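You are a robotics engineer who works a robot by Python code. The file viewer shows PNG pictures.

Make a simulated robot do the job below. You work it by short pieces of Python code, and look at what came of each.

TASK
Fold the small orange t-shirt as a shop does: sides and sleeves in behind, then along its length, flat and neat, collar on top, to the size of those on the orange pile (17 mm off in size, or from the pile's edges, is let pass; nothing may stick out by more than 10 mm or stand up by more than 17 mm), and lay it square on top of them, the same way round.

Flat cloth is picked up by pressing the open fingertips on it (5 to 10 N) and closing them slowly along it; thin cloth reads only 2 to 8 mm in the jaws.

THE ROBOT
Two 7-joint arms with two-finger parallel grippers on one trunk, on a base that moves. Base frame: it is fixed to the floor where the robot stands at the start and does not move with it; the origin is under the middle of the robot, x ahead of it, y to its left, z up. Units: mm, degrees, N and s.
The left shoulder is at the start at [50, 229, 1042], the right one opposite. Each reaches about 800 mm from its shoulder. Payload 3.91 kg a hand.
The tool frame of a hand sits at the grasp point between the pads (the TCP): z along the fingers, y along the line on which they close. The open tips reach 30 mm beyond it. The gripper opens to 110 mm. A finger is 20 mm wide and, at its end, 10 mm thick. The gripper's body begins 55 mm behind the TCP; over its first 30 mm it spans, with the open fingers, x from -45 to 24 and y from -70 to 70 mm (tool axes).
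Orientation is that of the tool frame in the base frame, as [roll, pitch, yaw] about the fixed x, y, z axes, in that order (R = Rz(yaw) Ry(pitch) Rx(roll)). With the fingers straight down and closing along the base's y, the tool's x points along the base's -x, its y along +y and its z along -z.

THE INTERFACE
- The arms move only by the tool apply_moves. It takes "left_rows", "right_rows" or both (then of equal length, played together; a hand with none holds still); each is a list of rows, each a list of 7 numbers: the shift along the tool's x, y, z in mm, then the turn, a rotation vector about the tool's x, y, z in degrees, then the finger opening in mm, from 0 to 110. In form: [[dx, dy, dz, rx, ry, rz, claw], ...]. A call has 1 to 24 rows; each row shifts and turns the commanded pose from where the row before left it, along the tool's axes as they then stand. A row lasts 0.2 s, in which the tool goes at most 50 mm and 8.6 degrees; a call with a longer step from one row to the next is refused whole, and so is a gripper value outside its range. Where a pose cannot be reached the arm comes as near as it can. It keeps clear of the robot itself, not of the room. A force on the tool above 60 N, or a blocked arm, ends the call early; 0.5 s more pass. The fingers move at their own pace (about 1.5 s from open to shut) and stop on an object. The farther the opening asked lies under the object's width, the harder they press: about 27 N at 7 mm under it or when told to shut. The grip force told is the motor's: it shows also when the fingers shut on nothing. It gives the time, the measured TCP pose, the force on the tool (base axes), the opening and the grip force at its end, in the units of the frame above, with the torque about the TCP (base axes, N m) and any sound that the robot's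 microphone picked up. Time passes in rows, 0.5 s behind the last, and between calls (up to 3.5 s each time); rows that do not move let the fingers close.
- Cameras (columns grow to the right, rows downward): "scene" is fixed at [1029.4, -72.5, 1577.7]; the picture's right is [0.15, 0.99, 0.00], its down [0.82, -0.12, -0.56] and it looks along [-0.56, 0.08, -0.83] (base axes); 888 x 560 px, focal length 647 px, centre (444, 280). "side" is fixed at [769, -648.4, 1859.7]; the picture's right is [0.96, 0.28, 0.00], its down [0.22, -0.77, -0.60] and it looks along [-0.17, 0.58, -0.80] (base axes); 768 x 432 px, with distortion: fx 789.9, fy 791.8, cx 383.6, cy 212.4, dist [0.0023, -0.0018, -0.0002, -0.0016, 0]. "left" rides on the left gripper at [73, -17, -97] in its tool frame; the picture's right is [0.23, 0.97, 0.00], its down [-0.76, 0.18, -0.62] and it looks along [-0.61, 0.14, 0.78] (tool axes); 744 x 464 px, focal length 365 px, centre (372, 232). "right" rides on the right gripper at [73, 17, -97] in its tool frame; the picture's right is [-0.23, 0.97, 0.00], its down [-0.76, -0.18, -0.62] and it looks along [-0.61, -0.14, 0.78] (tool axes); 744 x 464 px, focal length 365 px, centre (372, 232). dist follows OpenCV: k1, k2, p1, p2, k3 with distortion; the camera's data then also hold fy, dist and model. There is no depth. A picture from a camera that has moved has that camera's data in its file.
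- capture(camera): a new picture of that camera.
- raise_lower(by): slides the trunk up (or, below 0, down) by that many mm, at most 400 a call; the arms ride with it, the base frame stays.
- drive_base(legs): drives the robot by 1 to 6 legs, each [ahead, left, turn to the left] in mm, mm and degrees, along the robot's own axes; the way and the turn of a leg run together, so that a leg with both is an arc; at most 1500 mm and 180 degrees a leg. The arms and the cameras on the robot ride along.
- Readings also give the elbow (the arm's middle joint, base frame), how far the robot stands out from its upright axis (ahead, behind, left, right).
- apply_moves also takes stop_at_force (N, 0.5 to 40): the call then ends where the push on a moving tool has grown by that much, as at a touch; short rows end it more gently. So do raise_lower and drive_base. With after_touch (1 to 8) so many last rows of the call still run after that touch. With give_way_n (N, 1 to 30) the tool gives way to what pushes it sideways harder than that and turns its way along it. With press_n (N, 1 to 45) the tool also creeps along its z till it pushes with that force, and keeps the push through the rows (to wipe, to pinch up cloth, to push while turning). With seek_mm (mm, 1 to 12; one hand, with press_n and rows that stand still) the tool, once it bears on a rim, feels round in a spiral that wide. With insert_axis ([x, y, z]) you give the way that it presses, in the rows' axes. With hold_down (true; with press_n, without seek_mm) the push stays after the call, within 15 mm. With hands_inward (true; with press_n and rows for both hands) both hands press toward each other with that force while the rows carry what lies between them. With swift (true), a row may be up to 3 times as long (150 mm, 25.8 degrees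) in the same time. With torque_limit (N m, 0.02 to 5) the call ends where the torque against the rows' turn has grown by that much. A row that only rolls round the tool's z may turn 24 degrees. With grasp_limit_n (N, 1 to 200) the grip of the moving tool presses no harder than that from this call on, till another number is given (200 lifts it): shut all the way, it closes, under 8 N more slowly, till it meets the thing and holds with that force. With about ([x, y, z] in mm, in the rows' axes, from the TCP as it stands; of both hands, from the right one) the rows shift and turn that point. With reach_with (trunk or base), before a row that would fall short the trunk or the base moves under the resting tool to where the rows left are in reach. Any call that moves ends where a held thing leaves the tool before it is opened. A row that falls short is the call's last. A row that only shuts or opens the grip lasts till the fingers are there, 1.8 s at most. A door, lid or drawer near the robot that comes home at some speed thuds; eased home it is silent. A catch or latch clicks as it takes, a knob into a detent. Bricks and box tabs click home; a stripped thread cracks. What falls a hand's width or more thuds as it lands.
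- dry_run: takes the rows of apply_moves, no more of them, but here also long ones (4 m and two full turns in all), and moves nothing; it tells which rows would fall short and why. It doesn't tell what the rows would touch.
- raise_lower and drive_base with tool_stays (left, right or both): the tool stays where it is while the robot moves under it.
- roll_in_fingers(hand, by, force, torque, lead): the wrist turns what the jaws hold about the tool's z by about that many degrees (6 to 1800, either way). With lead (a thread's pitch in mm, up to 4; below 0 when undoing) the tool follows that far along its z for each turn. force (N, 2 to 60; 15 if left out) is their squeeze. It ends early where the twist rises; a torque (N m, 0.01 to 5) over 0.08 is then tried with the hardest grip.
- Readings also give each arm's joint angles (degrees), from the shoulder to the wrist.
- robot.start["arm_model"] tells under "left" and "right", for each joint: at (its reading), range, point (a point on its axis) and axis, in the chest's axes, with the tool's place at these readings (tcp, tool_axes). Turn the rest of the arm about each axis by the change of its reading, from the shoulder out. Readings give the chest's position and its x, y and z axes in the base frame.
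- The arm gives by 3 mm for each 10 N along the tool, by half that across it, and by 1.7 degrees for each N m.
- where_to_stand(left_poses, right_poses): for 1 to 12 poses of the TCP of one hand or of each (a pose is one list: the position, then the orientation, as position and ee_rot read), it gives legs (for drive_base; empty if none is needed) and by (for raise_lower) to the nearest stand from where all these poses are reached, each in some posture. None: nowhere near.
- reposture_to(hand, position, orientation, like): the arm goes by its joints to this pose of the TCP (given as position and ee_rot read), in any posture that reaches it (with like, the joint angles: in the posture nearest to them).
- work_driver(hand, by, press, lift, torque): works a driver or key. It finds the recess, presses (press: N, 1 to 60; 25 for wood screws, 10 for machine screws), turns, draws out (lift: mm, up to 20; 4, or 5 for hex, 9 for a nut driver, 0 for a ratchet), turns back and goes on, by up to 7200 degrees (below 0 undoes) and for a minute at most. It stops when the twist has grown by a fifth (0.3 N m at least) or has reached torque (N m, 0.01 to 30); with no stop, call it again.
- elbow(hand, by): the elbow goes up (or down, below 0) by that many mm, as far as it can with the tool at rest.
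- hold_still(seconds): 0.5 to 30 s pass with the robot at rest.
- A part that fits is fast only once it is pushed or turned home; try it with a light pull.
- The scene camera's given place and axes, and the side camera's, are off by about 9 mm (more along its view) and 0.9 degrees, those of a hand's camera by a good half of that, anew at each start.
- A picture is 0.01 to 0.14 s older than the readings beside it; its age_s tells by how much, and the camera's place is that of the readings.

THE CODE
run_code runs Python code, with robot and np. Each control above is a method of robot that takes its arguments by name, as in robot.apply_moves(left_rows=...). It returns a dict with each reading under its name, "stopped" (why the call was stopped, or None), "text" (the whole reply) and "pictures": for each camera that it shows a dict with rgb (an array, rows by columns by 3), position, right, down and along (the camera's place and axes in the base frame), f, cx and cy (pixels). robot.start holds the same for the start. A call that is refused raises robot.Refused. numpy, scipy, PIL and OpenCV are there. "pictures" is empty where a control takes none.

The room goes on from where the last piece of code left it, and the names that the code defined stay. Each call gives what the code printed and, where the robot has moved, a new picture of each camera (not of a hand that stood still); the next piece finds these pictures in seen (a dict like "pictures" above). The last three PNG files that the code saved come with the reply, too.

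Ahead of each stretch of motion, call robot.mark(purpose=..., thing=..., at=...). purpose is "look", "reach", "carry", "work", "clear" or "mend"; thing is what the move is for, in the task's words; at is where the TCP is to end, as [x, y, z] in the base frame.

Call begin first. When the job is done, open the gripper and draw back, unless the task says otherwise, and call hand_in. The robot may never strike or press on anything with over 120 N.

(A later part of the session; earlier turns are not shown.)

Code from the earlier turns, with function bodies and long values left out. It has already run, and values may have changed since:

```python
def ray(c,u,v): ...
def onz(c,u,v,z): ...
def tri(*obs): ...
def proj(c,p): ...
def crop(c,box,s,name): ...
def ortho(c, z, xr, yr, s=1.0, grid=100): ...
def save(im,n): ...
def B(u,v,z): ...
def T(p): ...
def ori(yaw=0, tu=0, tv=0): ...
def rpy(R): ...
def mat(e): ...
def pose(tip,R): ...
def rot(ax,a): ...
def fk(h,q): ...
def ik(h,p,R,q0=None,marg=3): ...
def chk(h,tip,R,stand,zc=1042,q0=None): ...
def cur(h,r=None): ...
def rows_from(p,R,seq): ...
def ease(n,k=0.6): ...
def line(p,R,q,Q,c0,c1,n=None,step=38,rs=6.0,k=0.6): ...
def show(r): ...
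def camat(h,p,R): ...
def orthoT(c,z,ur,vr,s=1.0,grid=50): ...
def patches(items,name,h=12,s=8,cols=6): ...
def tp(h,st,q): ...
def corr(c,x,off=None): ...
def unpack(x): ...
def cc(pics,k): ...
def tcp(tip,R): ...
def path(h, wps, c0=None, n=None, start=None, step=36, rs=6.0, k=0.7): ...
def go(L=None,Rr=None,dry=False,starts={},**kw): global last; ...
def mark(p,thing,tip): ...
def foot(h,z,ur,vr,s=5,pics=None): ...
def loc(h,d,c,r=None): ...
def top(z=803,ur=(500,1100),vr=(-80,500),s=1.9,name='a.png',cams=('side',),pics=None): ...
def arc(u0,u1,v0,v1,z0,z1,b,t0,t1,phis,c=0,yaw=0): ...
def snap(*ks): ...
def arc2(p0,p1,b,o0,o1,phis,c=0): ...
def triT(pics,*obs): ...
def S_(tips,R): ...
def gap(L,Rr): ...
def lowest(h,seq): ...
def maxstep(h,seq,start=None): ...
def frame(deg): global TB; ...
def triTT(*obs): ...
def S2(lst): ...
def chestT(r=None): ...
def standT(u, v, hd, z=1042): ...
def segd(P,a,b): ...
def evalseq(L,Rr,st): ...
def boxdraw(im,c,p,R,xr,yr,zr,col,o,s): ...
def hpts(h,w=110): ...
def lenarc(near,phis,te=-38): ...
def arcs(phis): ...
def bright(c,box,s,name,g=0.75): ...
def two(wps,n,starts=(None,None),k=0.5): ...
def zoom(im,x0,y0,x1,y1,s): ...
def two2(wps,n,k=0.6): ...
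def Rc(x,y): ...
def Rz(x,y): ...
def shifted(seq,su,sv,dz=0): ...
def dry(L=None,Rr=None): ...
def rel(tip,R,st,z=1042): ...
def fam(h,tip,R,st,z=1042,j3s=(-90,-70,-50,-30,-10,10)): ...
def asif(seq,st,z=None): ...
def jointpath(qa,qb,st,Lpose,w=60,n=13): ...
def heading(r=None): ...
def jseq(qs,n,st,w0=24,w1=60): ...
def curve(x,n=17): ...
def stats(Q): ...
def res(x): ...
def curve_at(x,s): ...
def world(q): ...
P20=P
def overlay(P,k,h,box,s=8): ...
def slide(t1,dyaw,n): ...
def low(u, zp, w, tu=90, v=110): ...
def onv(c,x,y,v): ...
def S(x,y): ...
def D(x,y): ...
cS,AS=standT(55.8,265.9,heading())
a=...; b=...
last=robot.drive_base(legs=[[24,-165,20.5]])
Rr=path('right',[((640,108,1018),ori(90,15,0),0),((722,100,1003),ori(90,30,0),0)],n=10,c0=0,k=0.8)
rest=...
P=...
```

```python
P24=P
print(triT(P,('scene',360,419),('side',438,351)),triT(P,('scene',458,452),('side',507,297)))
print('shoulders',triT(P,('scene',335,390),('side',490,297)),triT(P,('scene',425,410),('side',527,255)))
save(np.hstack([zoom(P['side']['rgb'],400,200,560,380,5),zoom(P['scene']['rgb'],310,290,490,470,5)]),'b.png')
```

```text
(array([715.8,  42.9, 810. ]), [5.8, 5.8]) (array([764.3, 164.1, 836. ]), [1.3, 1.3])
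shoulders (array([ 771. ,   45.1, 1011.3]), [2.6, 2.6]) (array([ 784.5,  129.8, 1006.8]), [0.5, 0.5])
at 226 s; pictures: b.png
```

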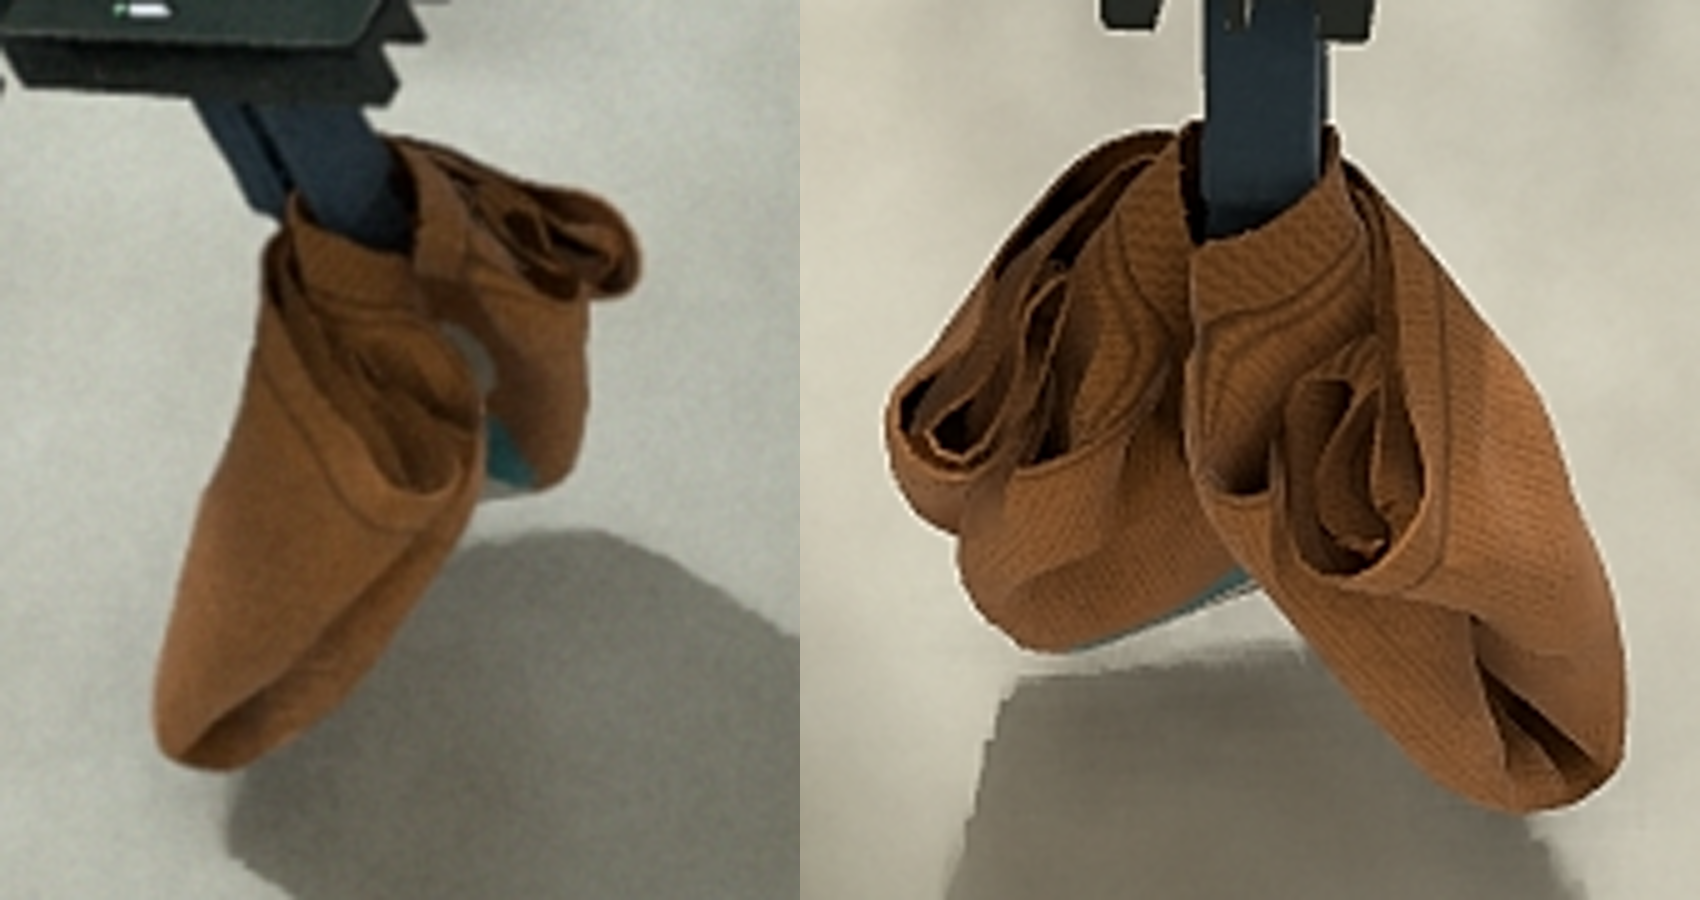

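```python
Rr=path('right',[((695,100,975),ori(102,36,0),0),((635,100,925),ori(100,48,0),0),((565,100,870),ori(94,62,0),0),((530,100,845),ori(90,66,0),0)],n=16,c0=0,k=0.5)
print(maxstep('right',Rr),lowest('right',Rr))
mark('carry','small orange t-shirt: lay it face up on the table',(503,100,827))
if go(None,Rr):
    P=snap('scene','side','left','right')
    save(np.hstack([zoom(P['side']['rgb'],300,190,520,390,4.5),zoom(P['scene']['rgb'],310,230,510,430,4.5)]),'b.png')
```

```text
(np.float64(27.9), np.float64(3.8)) [995.3 991.3 985.7 978.2 969.1 957.1 941.4 924.6 909.3 895.1 879.2 861.5 846.2 834.6 825.  817.5]
t 229.8 stopped None
left tip [398.8 309.6 915.1] z [-0.  0. -1.] y [-0.65  0.76  0.01] F [-0.  -0.3  0. ] w 50.1 g 0.1 q [109.9, 57.4, -93.3, 125.9, -73.3, 94.9, -70.6]
right tip [530.2 100.1 845.3] z [ 0.91 -0.   -0.41] y [-0.41  0.   -0.91] F [ 0.7 -0.1 -0.3] w 3.9 g 17.1 q [93.6, 9.8, -115.0, 119.6, 21.3, -98.1, 29.6]
chest [  50.5  101.7 1044. ]
  > right joints allow a turn about the tool's z of: [220.0, -140.0]
at 230 s; pictures: scene, right, side, b.png
```

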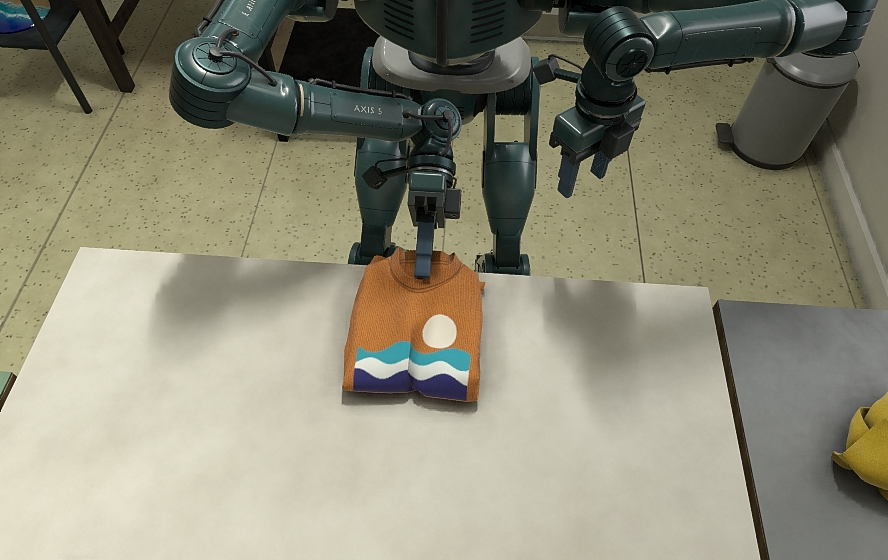

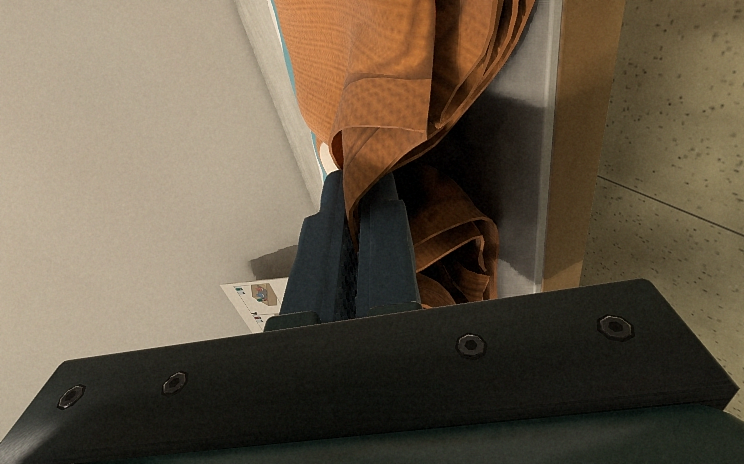

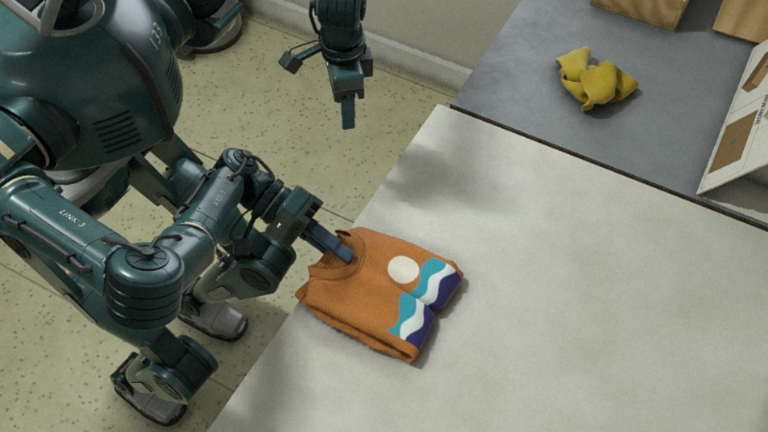

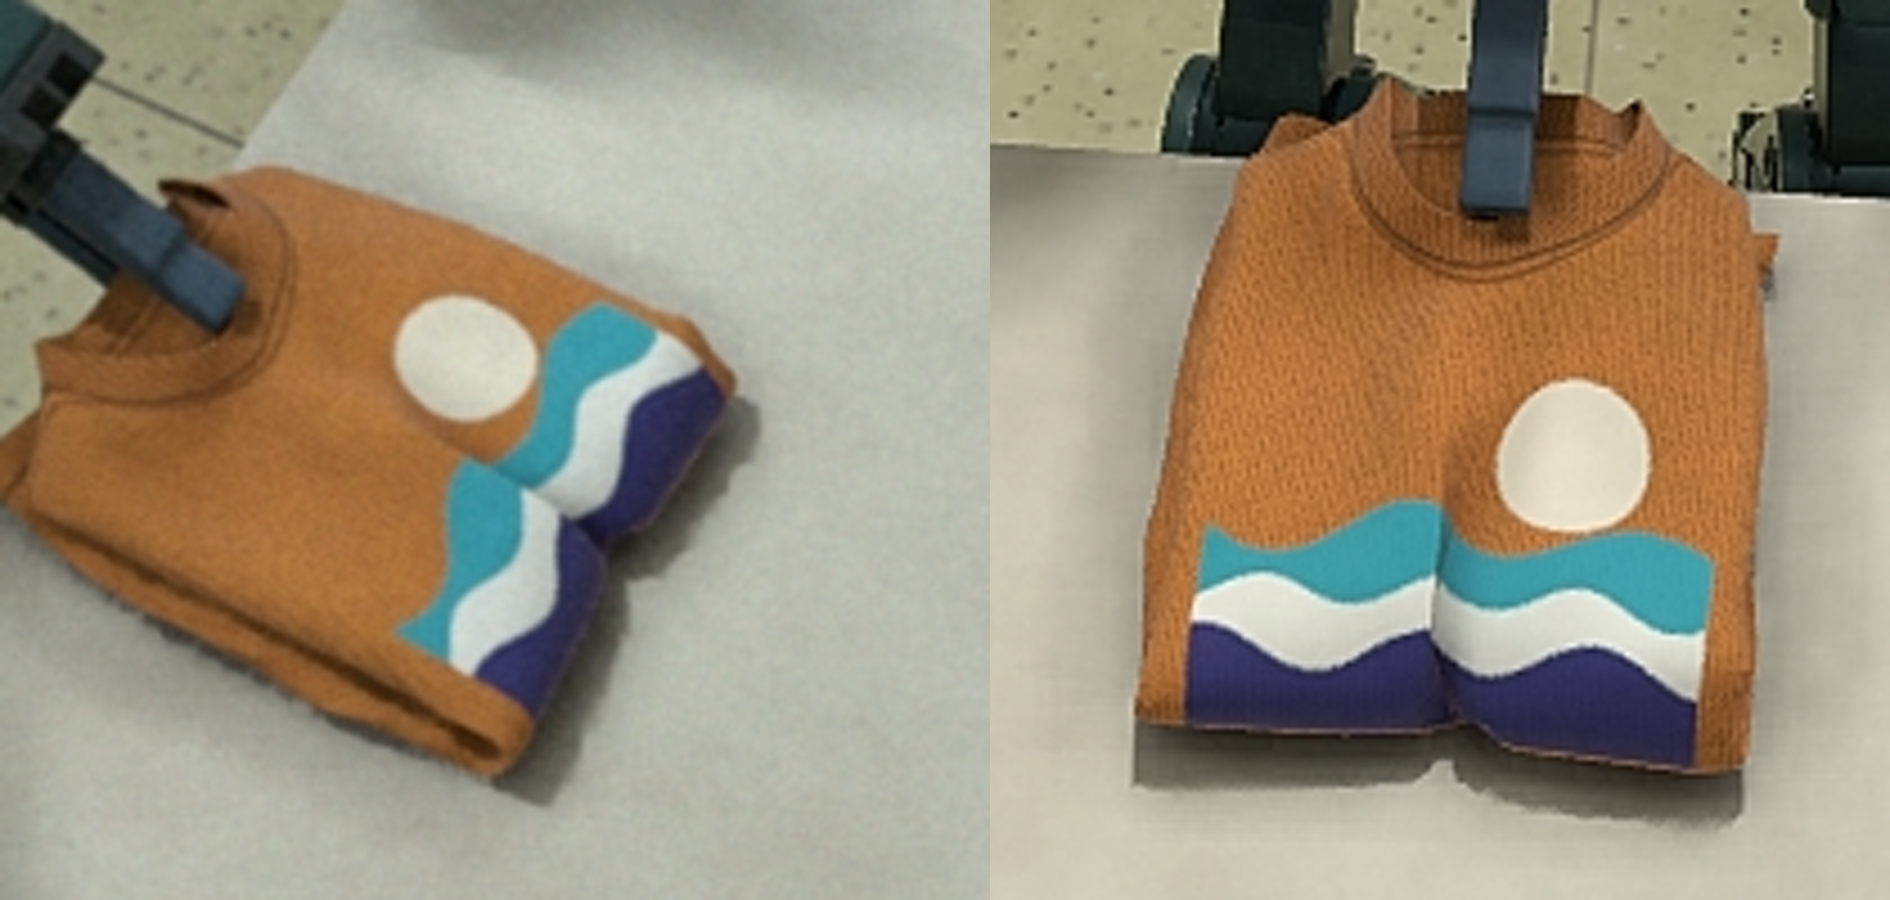

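```python
P25=P
save(np.hstack([orthoT(cc(P,k),815,(420,760),(-40,240),2.8,grid=20) for k in ('scene','side')]),'a.png')
def S(x,y): return ('scene',310+(x-990+.5)/4.5-.5,230+(y+.5)/4.5-.5)
def D(x,y): return ('side',300+(x+.5)/4.5-.5,190+(y+.5)/4.5-.5)
for n,o in dict(tealR=(S(1207,527),D(398,632)),purpleR=(S(1190,628),D(478,672)),sun=(S(1573,455),D(466,358)),pleat=(S(1440,578),D(528,488)),tealL=(S(1712,567),D(628,312)),whiteL=(S(1704,637),D(657,337)),purpleL=(S(1700,700),D(705,368)),valleyR=(S(1315,668),D(558,585)),tipR=(S(1385,75),D(38,342)),tipL=(S(1640,100),D(160,185)),crestL=(S(1590,647),D(628,415))).items(): print(n,triT(P,*o))
```

```text
tealR (array([635.5,  28.4, 835.4]), [0.3, 0.3])
purpleR (array([665.6,  28.4, 834. ]), [0.7, 0.7])
sun (array([605.9, 130.3, 838.6]), [0.7, 0.7])
pleat (array([647.5,  95.9, 837. ]), [0.7, 0.7])
tealL (array([645.4, 170.8, 846.2]), [3.2, 3.2])
whiteL (array([658.9, 171. , 835.7]), [0.3, 0.3])
purpleL (array([677.1, 170.7, 831.8]), [1.2, 1.2])
valleyR (array([676.1,  65.6, 839.3]), [2.0, 2.0])
tipR (array([477.7,  61.9, 843.8]), [0.0, 0.0])
tipL (array([477.7, 141.5, 838.8]), [0.6, 0.6])
crestL (array([663.5, 139.6, 833.4]), [0.5, 0.5])
at 230 s; pictures: a.png
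```

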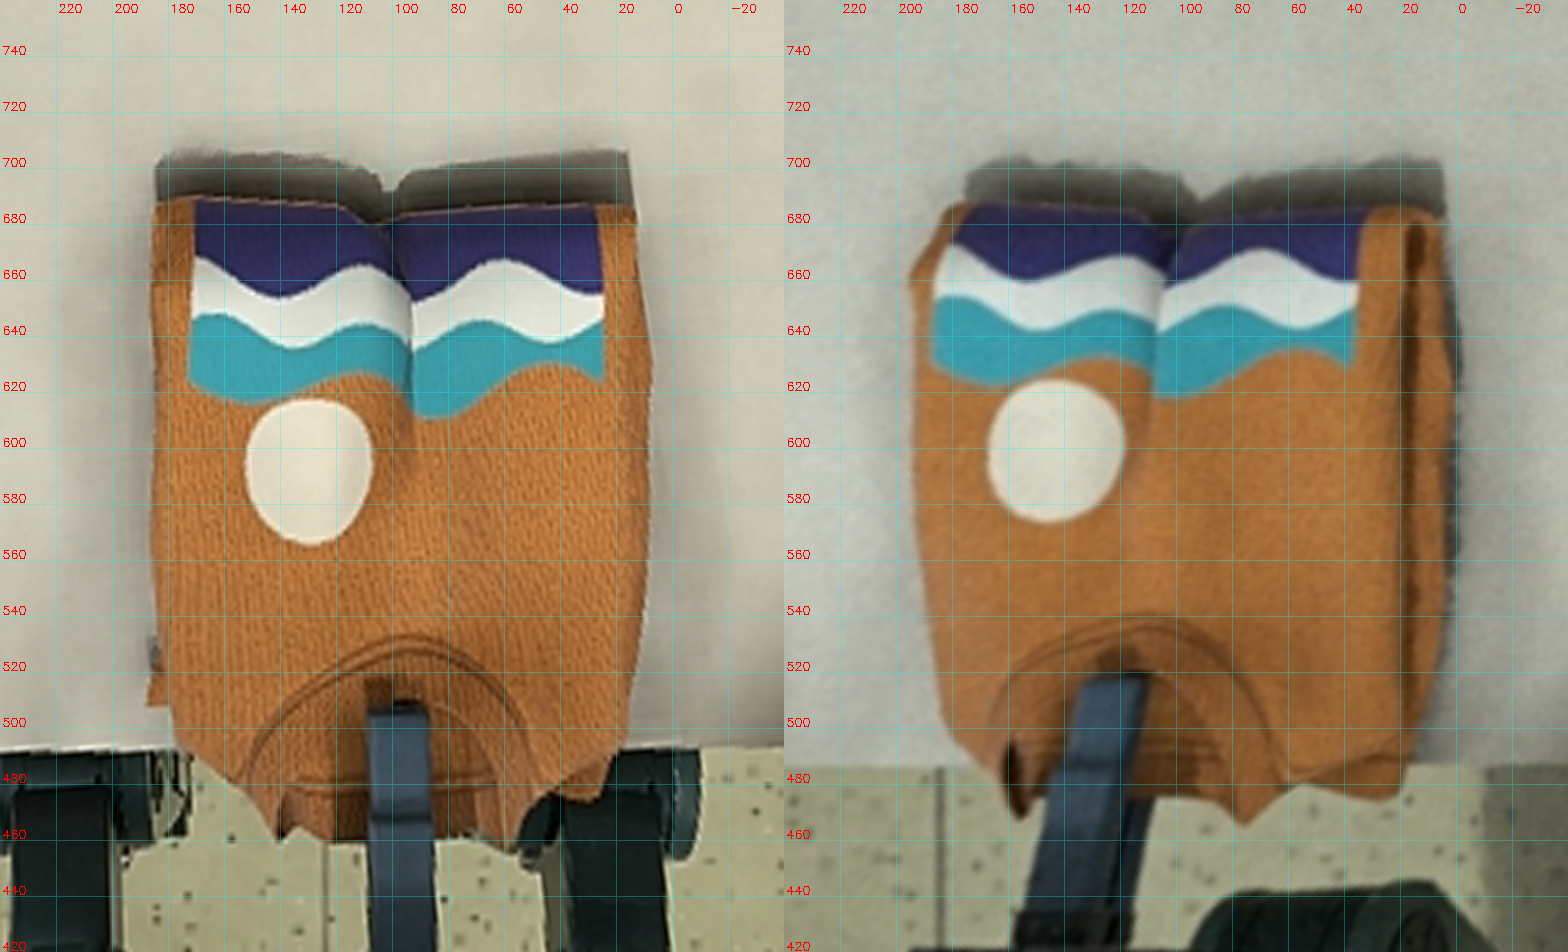

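```python
Rp=path('right',[((508,100,827),ori(90,68,0),0),((490,100,815),ori(90,70,0),0)],n=7,c0=0,k=0.6)
L=path('left',[((520,235,915),ori(25,6,0),30),((605,135,885),ori(6,12,0),12),((622,99,852),ori(0,12,0),8)],n=14,c0=50,k=0.6)
Rr=Rp+[Rp[-1]]*7
print(maxstep('left',L),gap(L,Rr),lowest('left',L))
mark('work','small orange t-shirt: lay the collar end down and reach for the pleat',(616,99,852))
if gap(L,Rr).min()>20 and go(L,Rr):
    P=snap('scene','side','left','right')
    save(np.hstack([orthoT(cc(P,k),815,(400,740),(-40,240),2.8,grid=20) for k in ('scene','side')]),'a.png')
```

```text
(np.float64(32.0), np.float64(4.6)) [103. 107. 114. 113. 113. 115. 116. 111. 104.  96.  90.  86.  81.  78.] [915.  914.7 914.3 913.9 913.5 913.1 911.8 906.9 899.3 890.6 881.8 870.6 858.8 849.9]
t 233.5 stopped None
left tip [621.6  98.8 852. ] z [ 0.2  -0.   -0.98] y [ 0.  1. -0.] F [ 0.3 -0.1  0.2] w 7.4 g 0.1 q [96.9, 7.2, -96.5, 67.5, -91.7, 81.3, -119.3]
right tip [490.4  99.7 815. ] z [ 0.94  0.   -0.34] y [-0.34 -0.01 -0.94] F [ 0.6 -0.4  0.1] w 3.9 g 16.9 q [88.0, 5.4, -121.0, 122.4, 13.1, -107.7, 35.4]
chest [  50.4  102.  1042.8]
  > left joints allow a turn about the tool's z of: [50.0, -290.0]
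  > right joints allow a turn about the tool's z of: [210.0, -120.0]
at 234 s; pictures: scene, right, left, side, a.png
```

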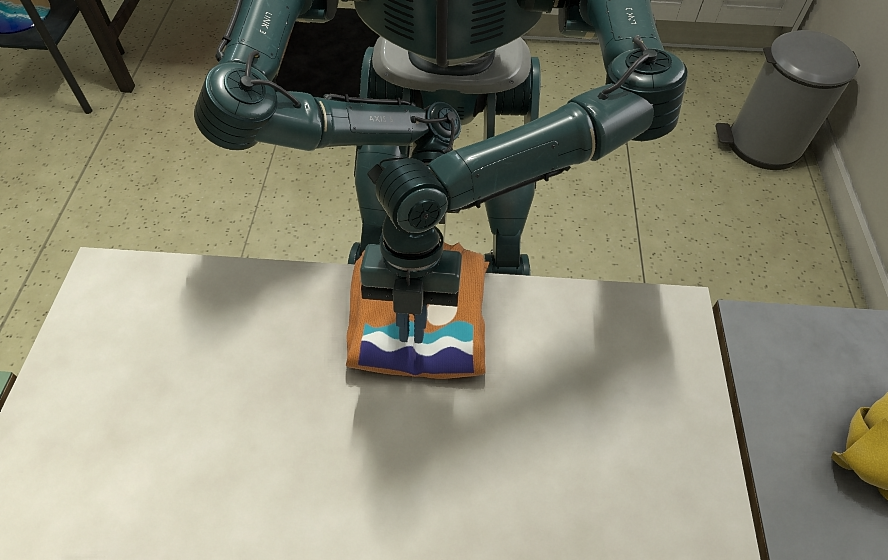

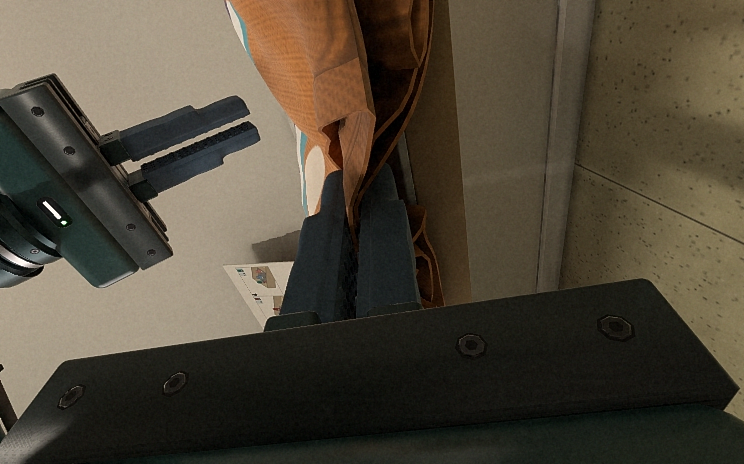

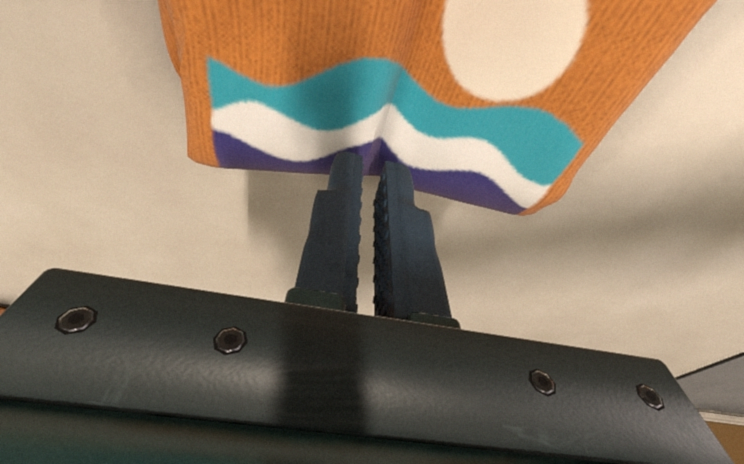

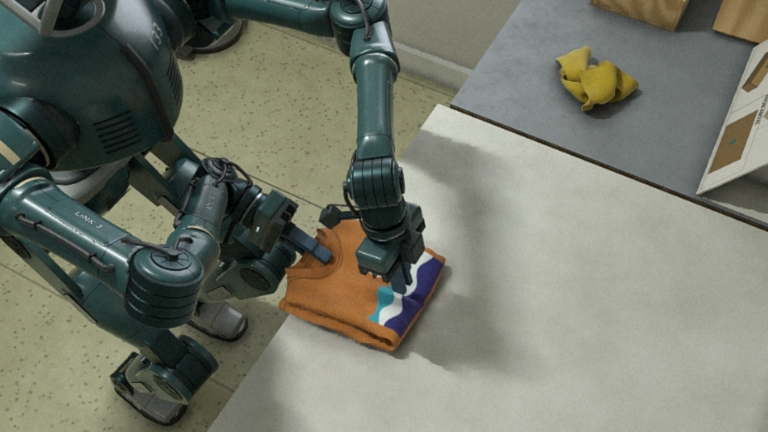

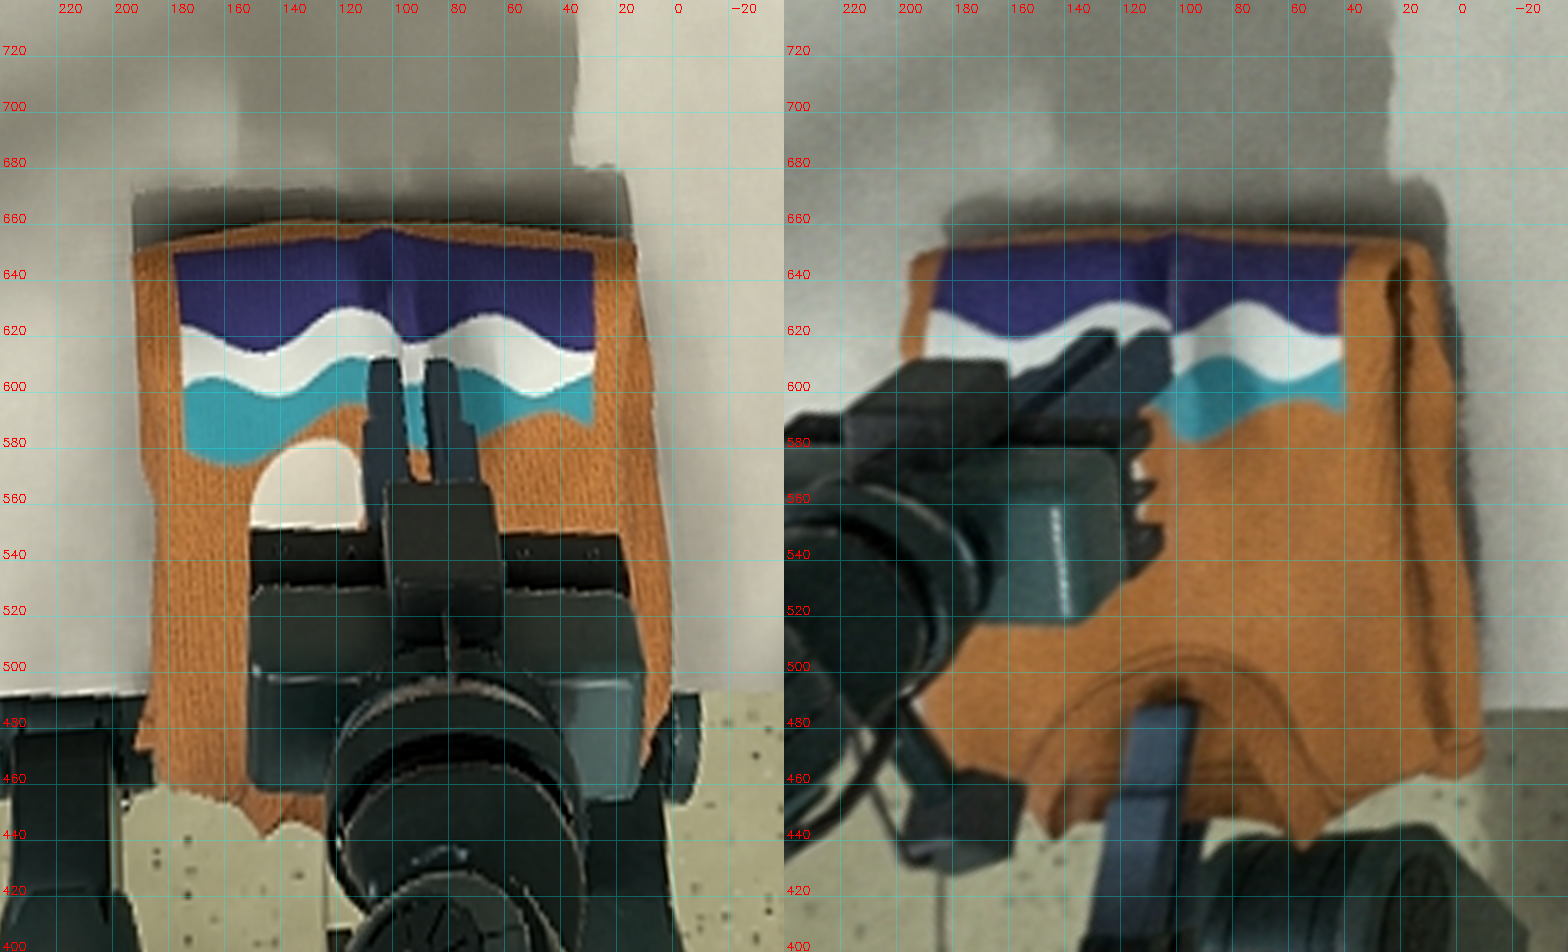

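```python
L=S2([(618,101,z,w,0,10) for z,w in[(840,8),(828,9),(821,12),(819,22),(819,34),(819,46),(819,58),(819,70),(819,82),(819,94),(819,104),(819,110),(819,110)]])
print(gap(L,[(*cur('right'),4)]*len(L)),lowest('left',L))
mark('work','small orange t-shirt: spread the groove flat',(613,101,819))
if go(L,None):
    P=snap('scene','side','left','right')
    save(np.hstack([orthoT(cc(P,k),815,(400,740),(-40,240),2.8,grid=20) for k in ('scene','side')]),'a.png')
```

```text
[73. 68. 66. 66. 66. 66. 66. 66. 66. 66. 66. 66. 66.] [838.3 826.3 819.3 817.3 817.3 817.3 817.3 817.3 817.3 817.3 817.3 817.3 817.3]
t 237.6 stopped None
left tip [618.4 101.3 819.6] z [ 0.17  0.   -0.98] y [-0.01  1.    0.  ] F [ 0.4 -0.3  0.4] w 109.5 g 0.0 q [93.9, 6.9, -97.9, 66.7, -92.4, 79.9, -119.1]
right tip [490.4  99.7 815. ] z [ 0.94  0.   -0.34] y [-0.34 -0.01 -0.94] F [ 0.5 -0.3  0.1] w 3.9 g 16.9 q [88.0, 5.4, -121.0, 122.4, 13.1, -107.7, 35.4]
chest [  50.3  102.  1042.8]
  > left joints allow a turn about the tool's z of: [50.0, -290.0]
at 238 s; pictures: scene, left, side, a.png
```

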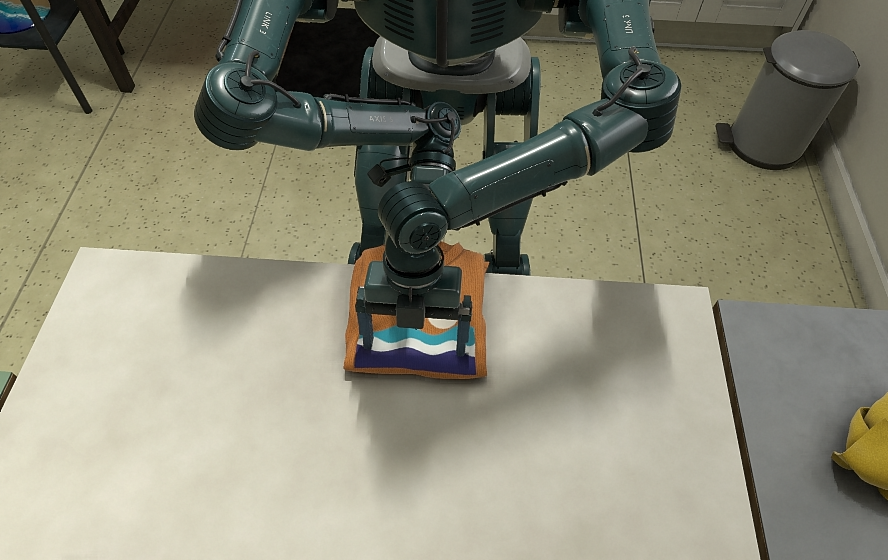

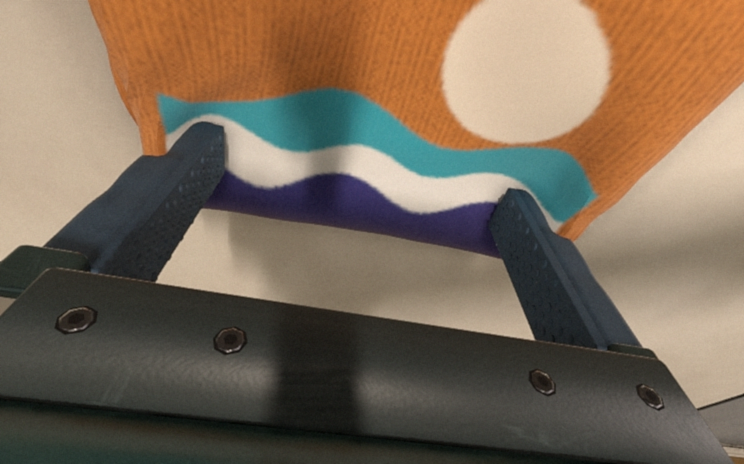

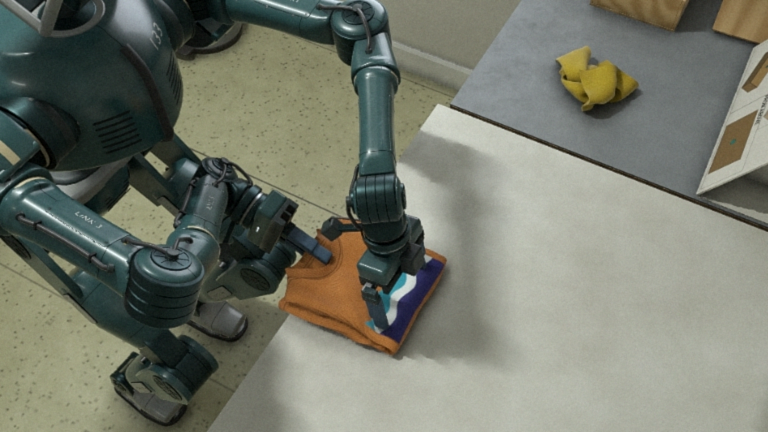

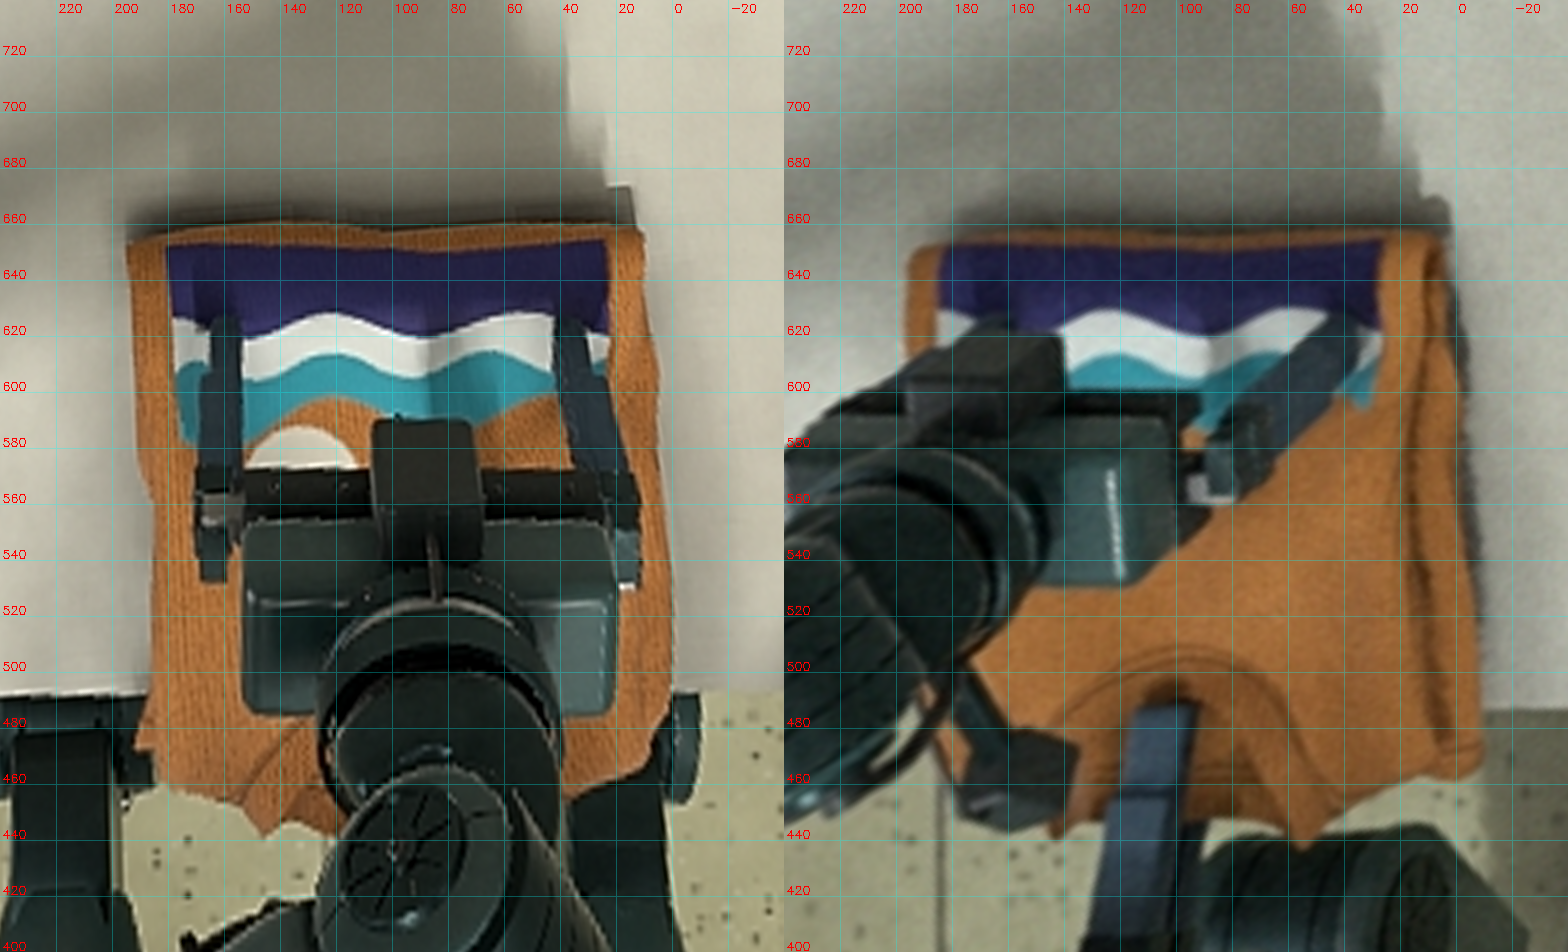

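```python
Rp=path('right',[((478,100,812),ori(90,74,0),0),((467,100,804),ori(90,80,0),0)],n=6,c0=0,k=0.6)
pr,Rq=cur('right');Rr=[(pr,Rq,0)]*2+Rp
L=S2([(617,101,832,110,0,9),(612,100,846,100,0,7),(600,100,852,84,0,4),(584,99,853,68,0,1),(568,99,853,52,0,-2),(552,98,851,36,0,-5),(538,98,848,22,0,-7),(528,98,844,12,0,-9),(522,98,838,8,0,-10),(520,98,829,8,0,-10),(520,98,822,11,0,-10)]+[(520,98,819,w,0,-10) for w in(20,32,44,56,68,80,92,104,110,110)])
Rr+=[Rr[-1]]*(len(L)-len(Rr))
print(maxstep('left',L),gap(L,Rr),lowest('left',L))
mark('work','small orange t-shirt: spread its chest flat',(525,98,819))
if gap(L,Rr).min()>20 and go(L,Rr):
    P=snap('scene','side','left','right')
    save(np.hstack([orthoT(cc(P,k),812,(380,720),(-40,240),2.8,grid=20) for k in ('scene','side')]),'a.png')
```

```text
(np.float64(14.7), np.float64(3.0)) [71. 79. 87. 93. 87. 77. 67. 59. 51. 45. 43. 42. 42. 43. 45. 47. 50. 54. 58. 60. 60.] [830.4 844.8 851.3 852.8 852.7 850.1 846.8 842.4 836.3 827.3 820.3 817.3 817.3 817.3 817.3 817.3 817.3 817.3 817.3 817.3 817.3]
t 247.9 stopped None
left tip [520.7  97.7 819.3] z [-0.17  0.   -0.98] y [0. 1. 0.] F [-0.1 -0.8  1.2] w 109.7 g 0.0 q [91.6, 9.0, -93.7, 73.1, -78.4, 91.6, -116.1]
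right tip [467.6 100.2 804.4] z [ 0.99  0.   -0.17] y [-0.17  0.   -0.99] F [0.5 0.1 1.6] w 3.9 g 17.9 q [95.8, -12.7, -138.0, 120.3, 21.6, -115.0, 60.1]
chest [  50.1  101.7 1042.4]
  > left joints allow a turn about the tool's z of: [50.0, -310.0]
  > right joints allow a turn about the tool's z of: [110.0, -240.0]
at 248 s; pictures: scene, right, left, side, a.png
```

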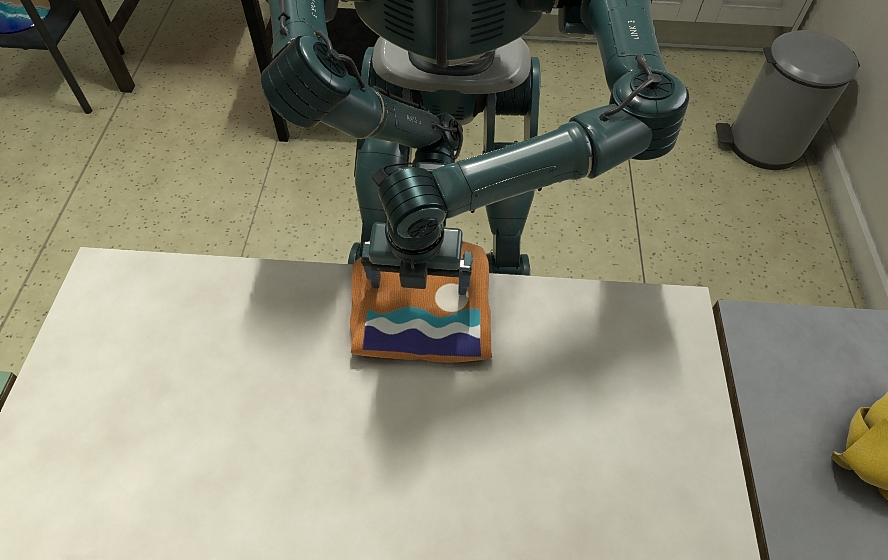

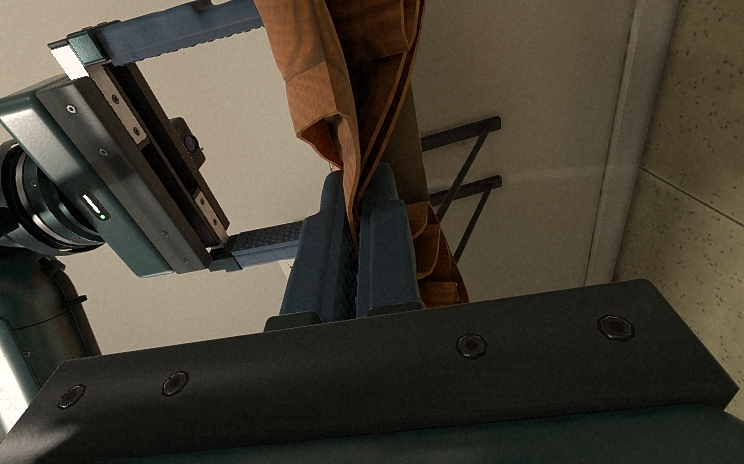

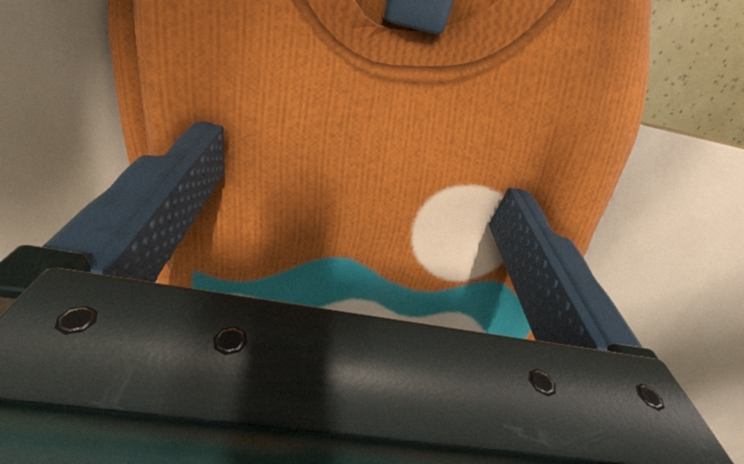

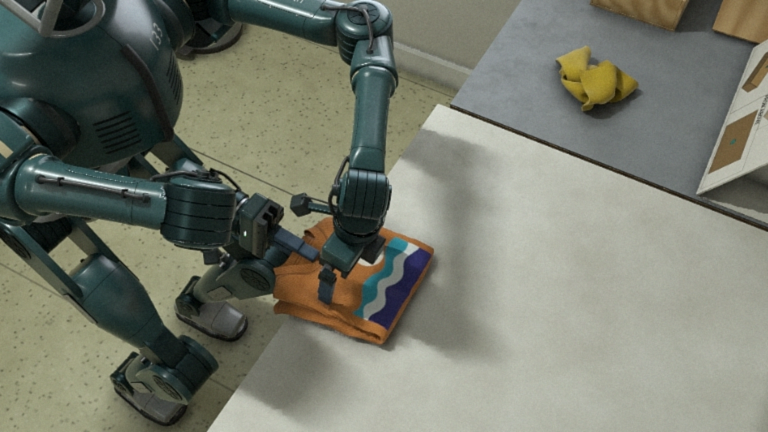

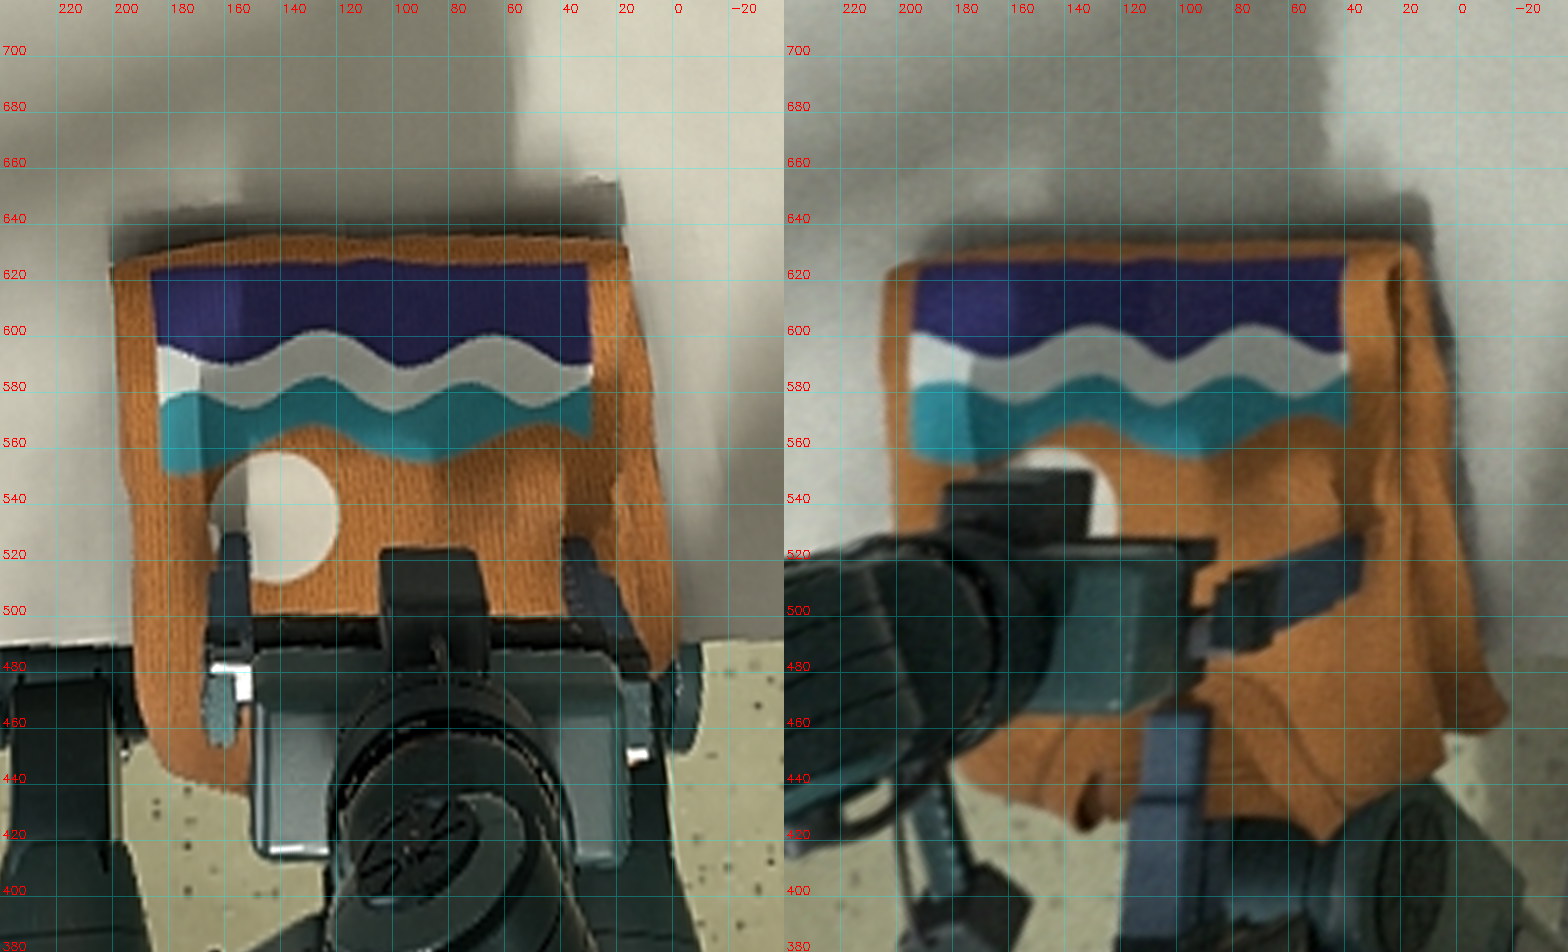

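```python
pr,Rq=cur('right')
Rr=[(pr,Rq,14),(pr,Rq,26)]+path('right',[((436,100,809),ori(90,76,0),34),((408,88,812),ori(90,68,0),44),((404,50,812),ori(90,63,0),54),((412,24,808),ori(90,62,0),60)],n=12,c0=26,k=0.5)
print(maxstep('right',Rr),gap([(*cur('left'),110)]*len(Rr),Rr))
mark('reach','small orange t-shirt: its right shoulder corner',(386,24,792))
if go(None,Rr):
    P=snap('scene','side','left','right')
    save(np.hstack([orthoT(cc(P,k),808,(380,720),(-40,240),2.8,grid=20) for k in ('scene','side')]),'a.png')
```

```text
(np.float64(15.9), np.float64(2.6)) [59. 58. 64. 72. 80. 88. 96. 99. 98. 95. 93. 91. 86. 83.]
DRY: right hand would fall short: row 7, 8, 9, 10 (row 7: the arm would meet the robot's body; short by 11.0 mm and 2.0 degrees; another posture of the arm reaches the last pose; with reach_with the robot looks for a place from which the rows are in reach)
at 248 s; pictures: scene, side
```

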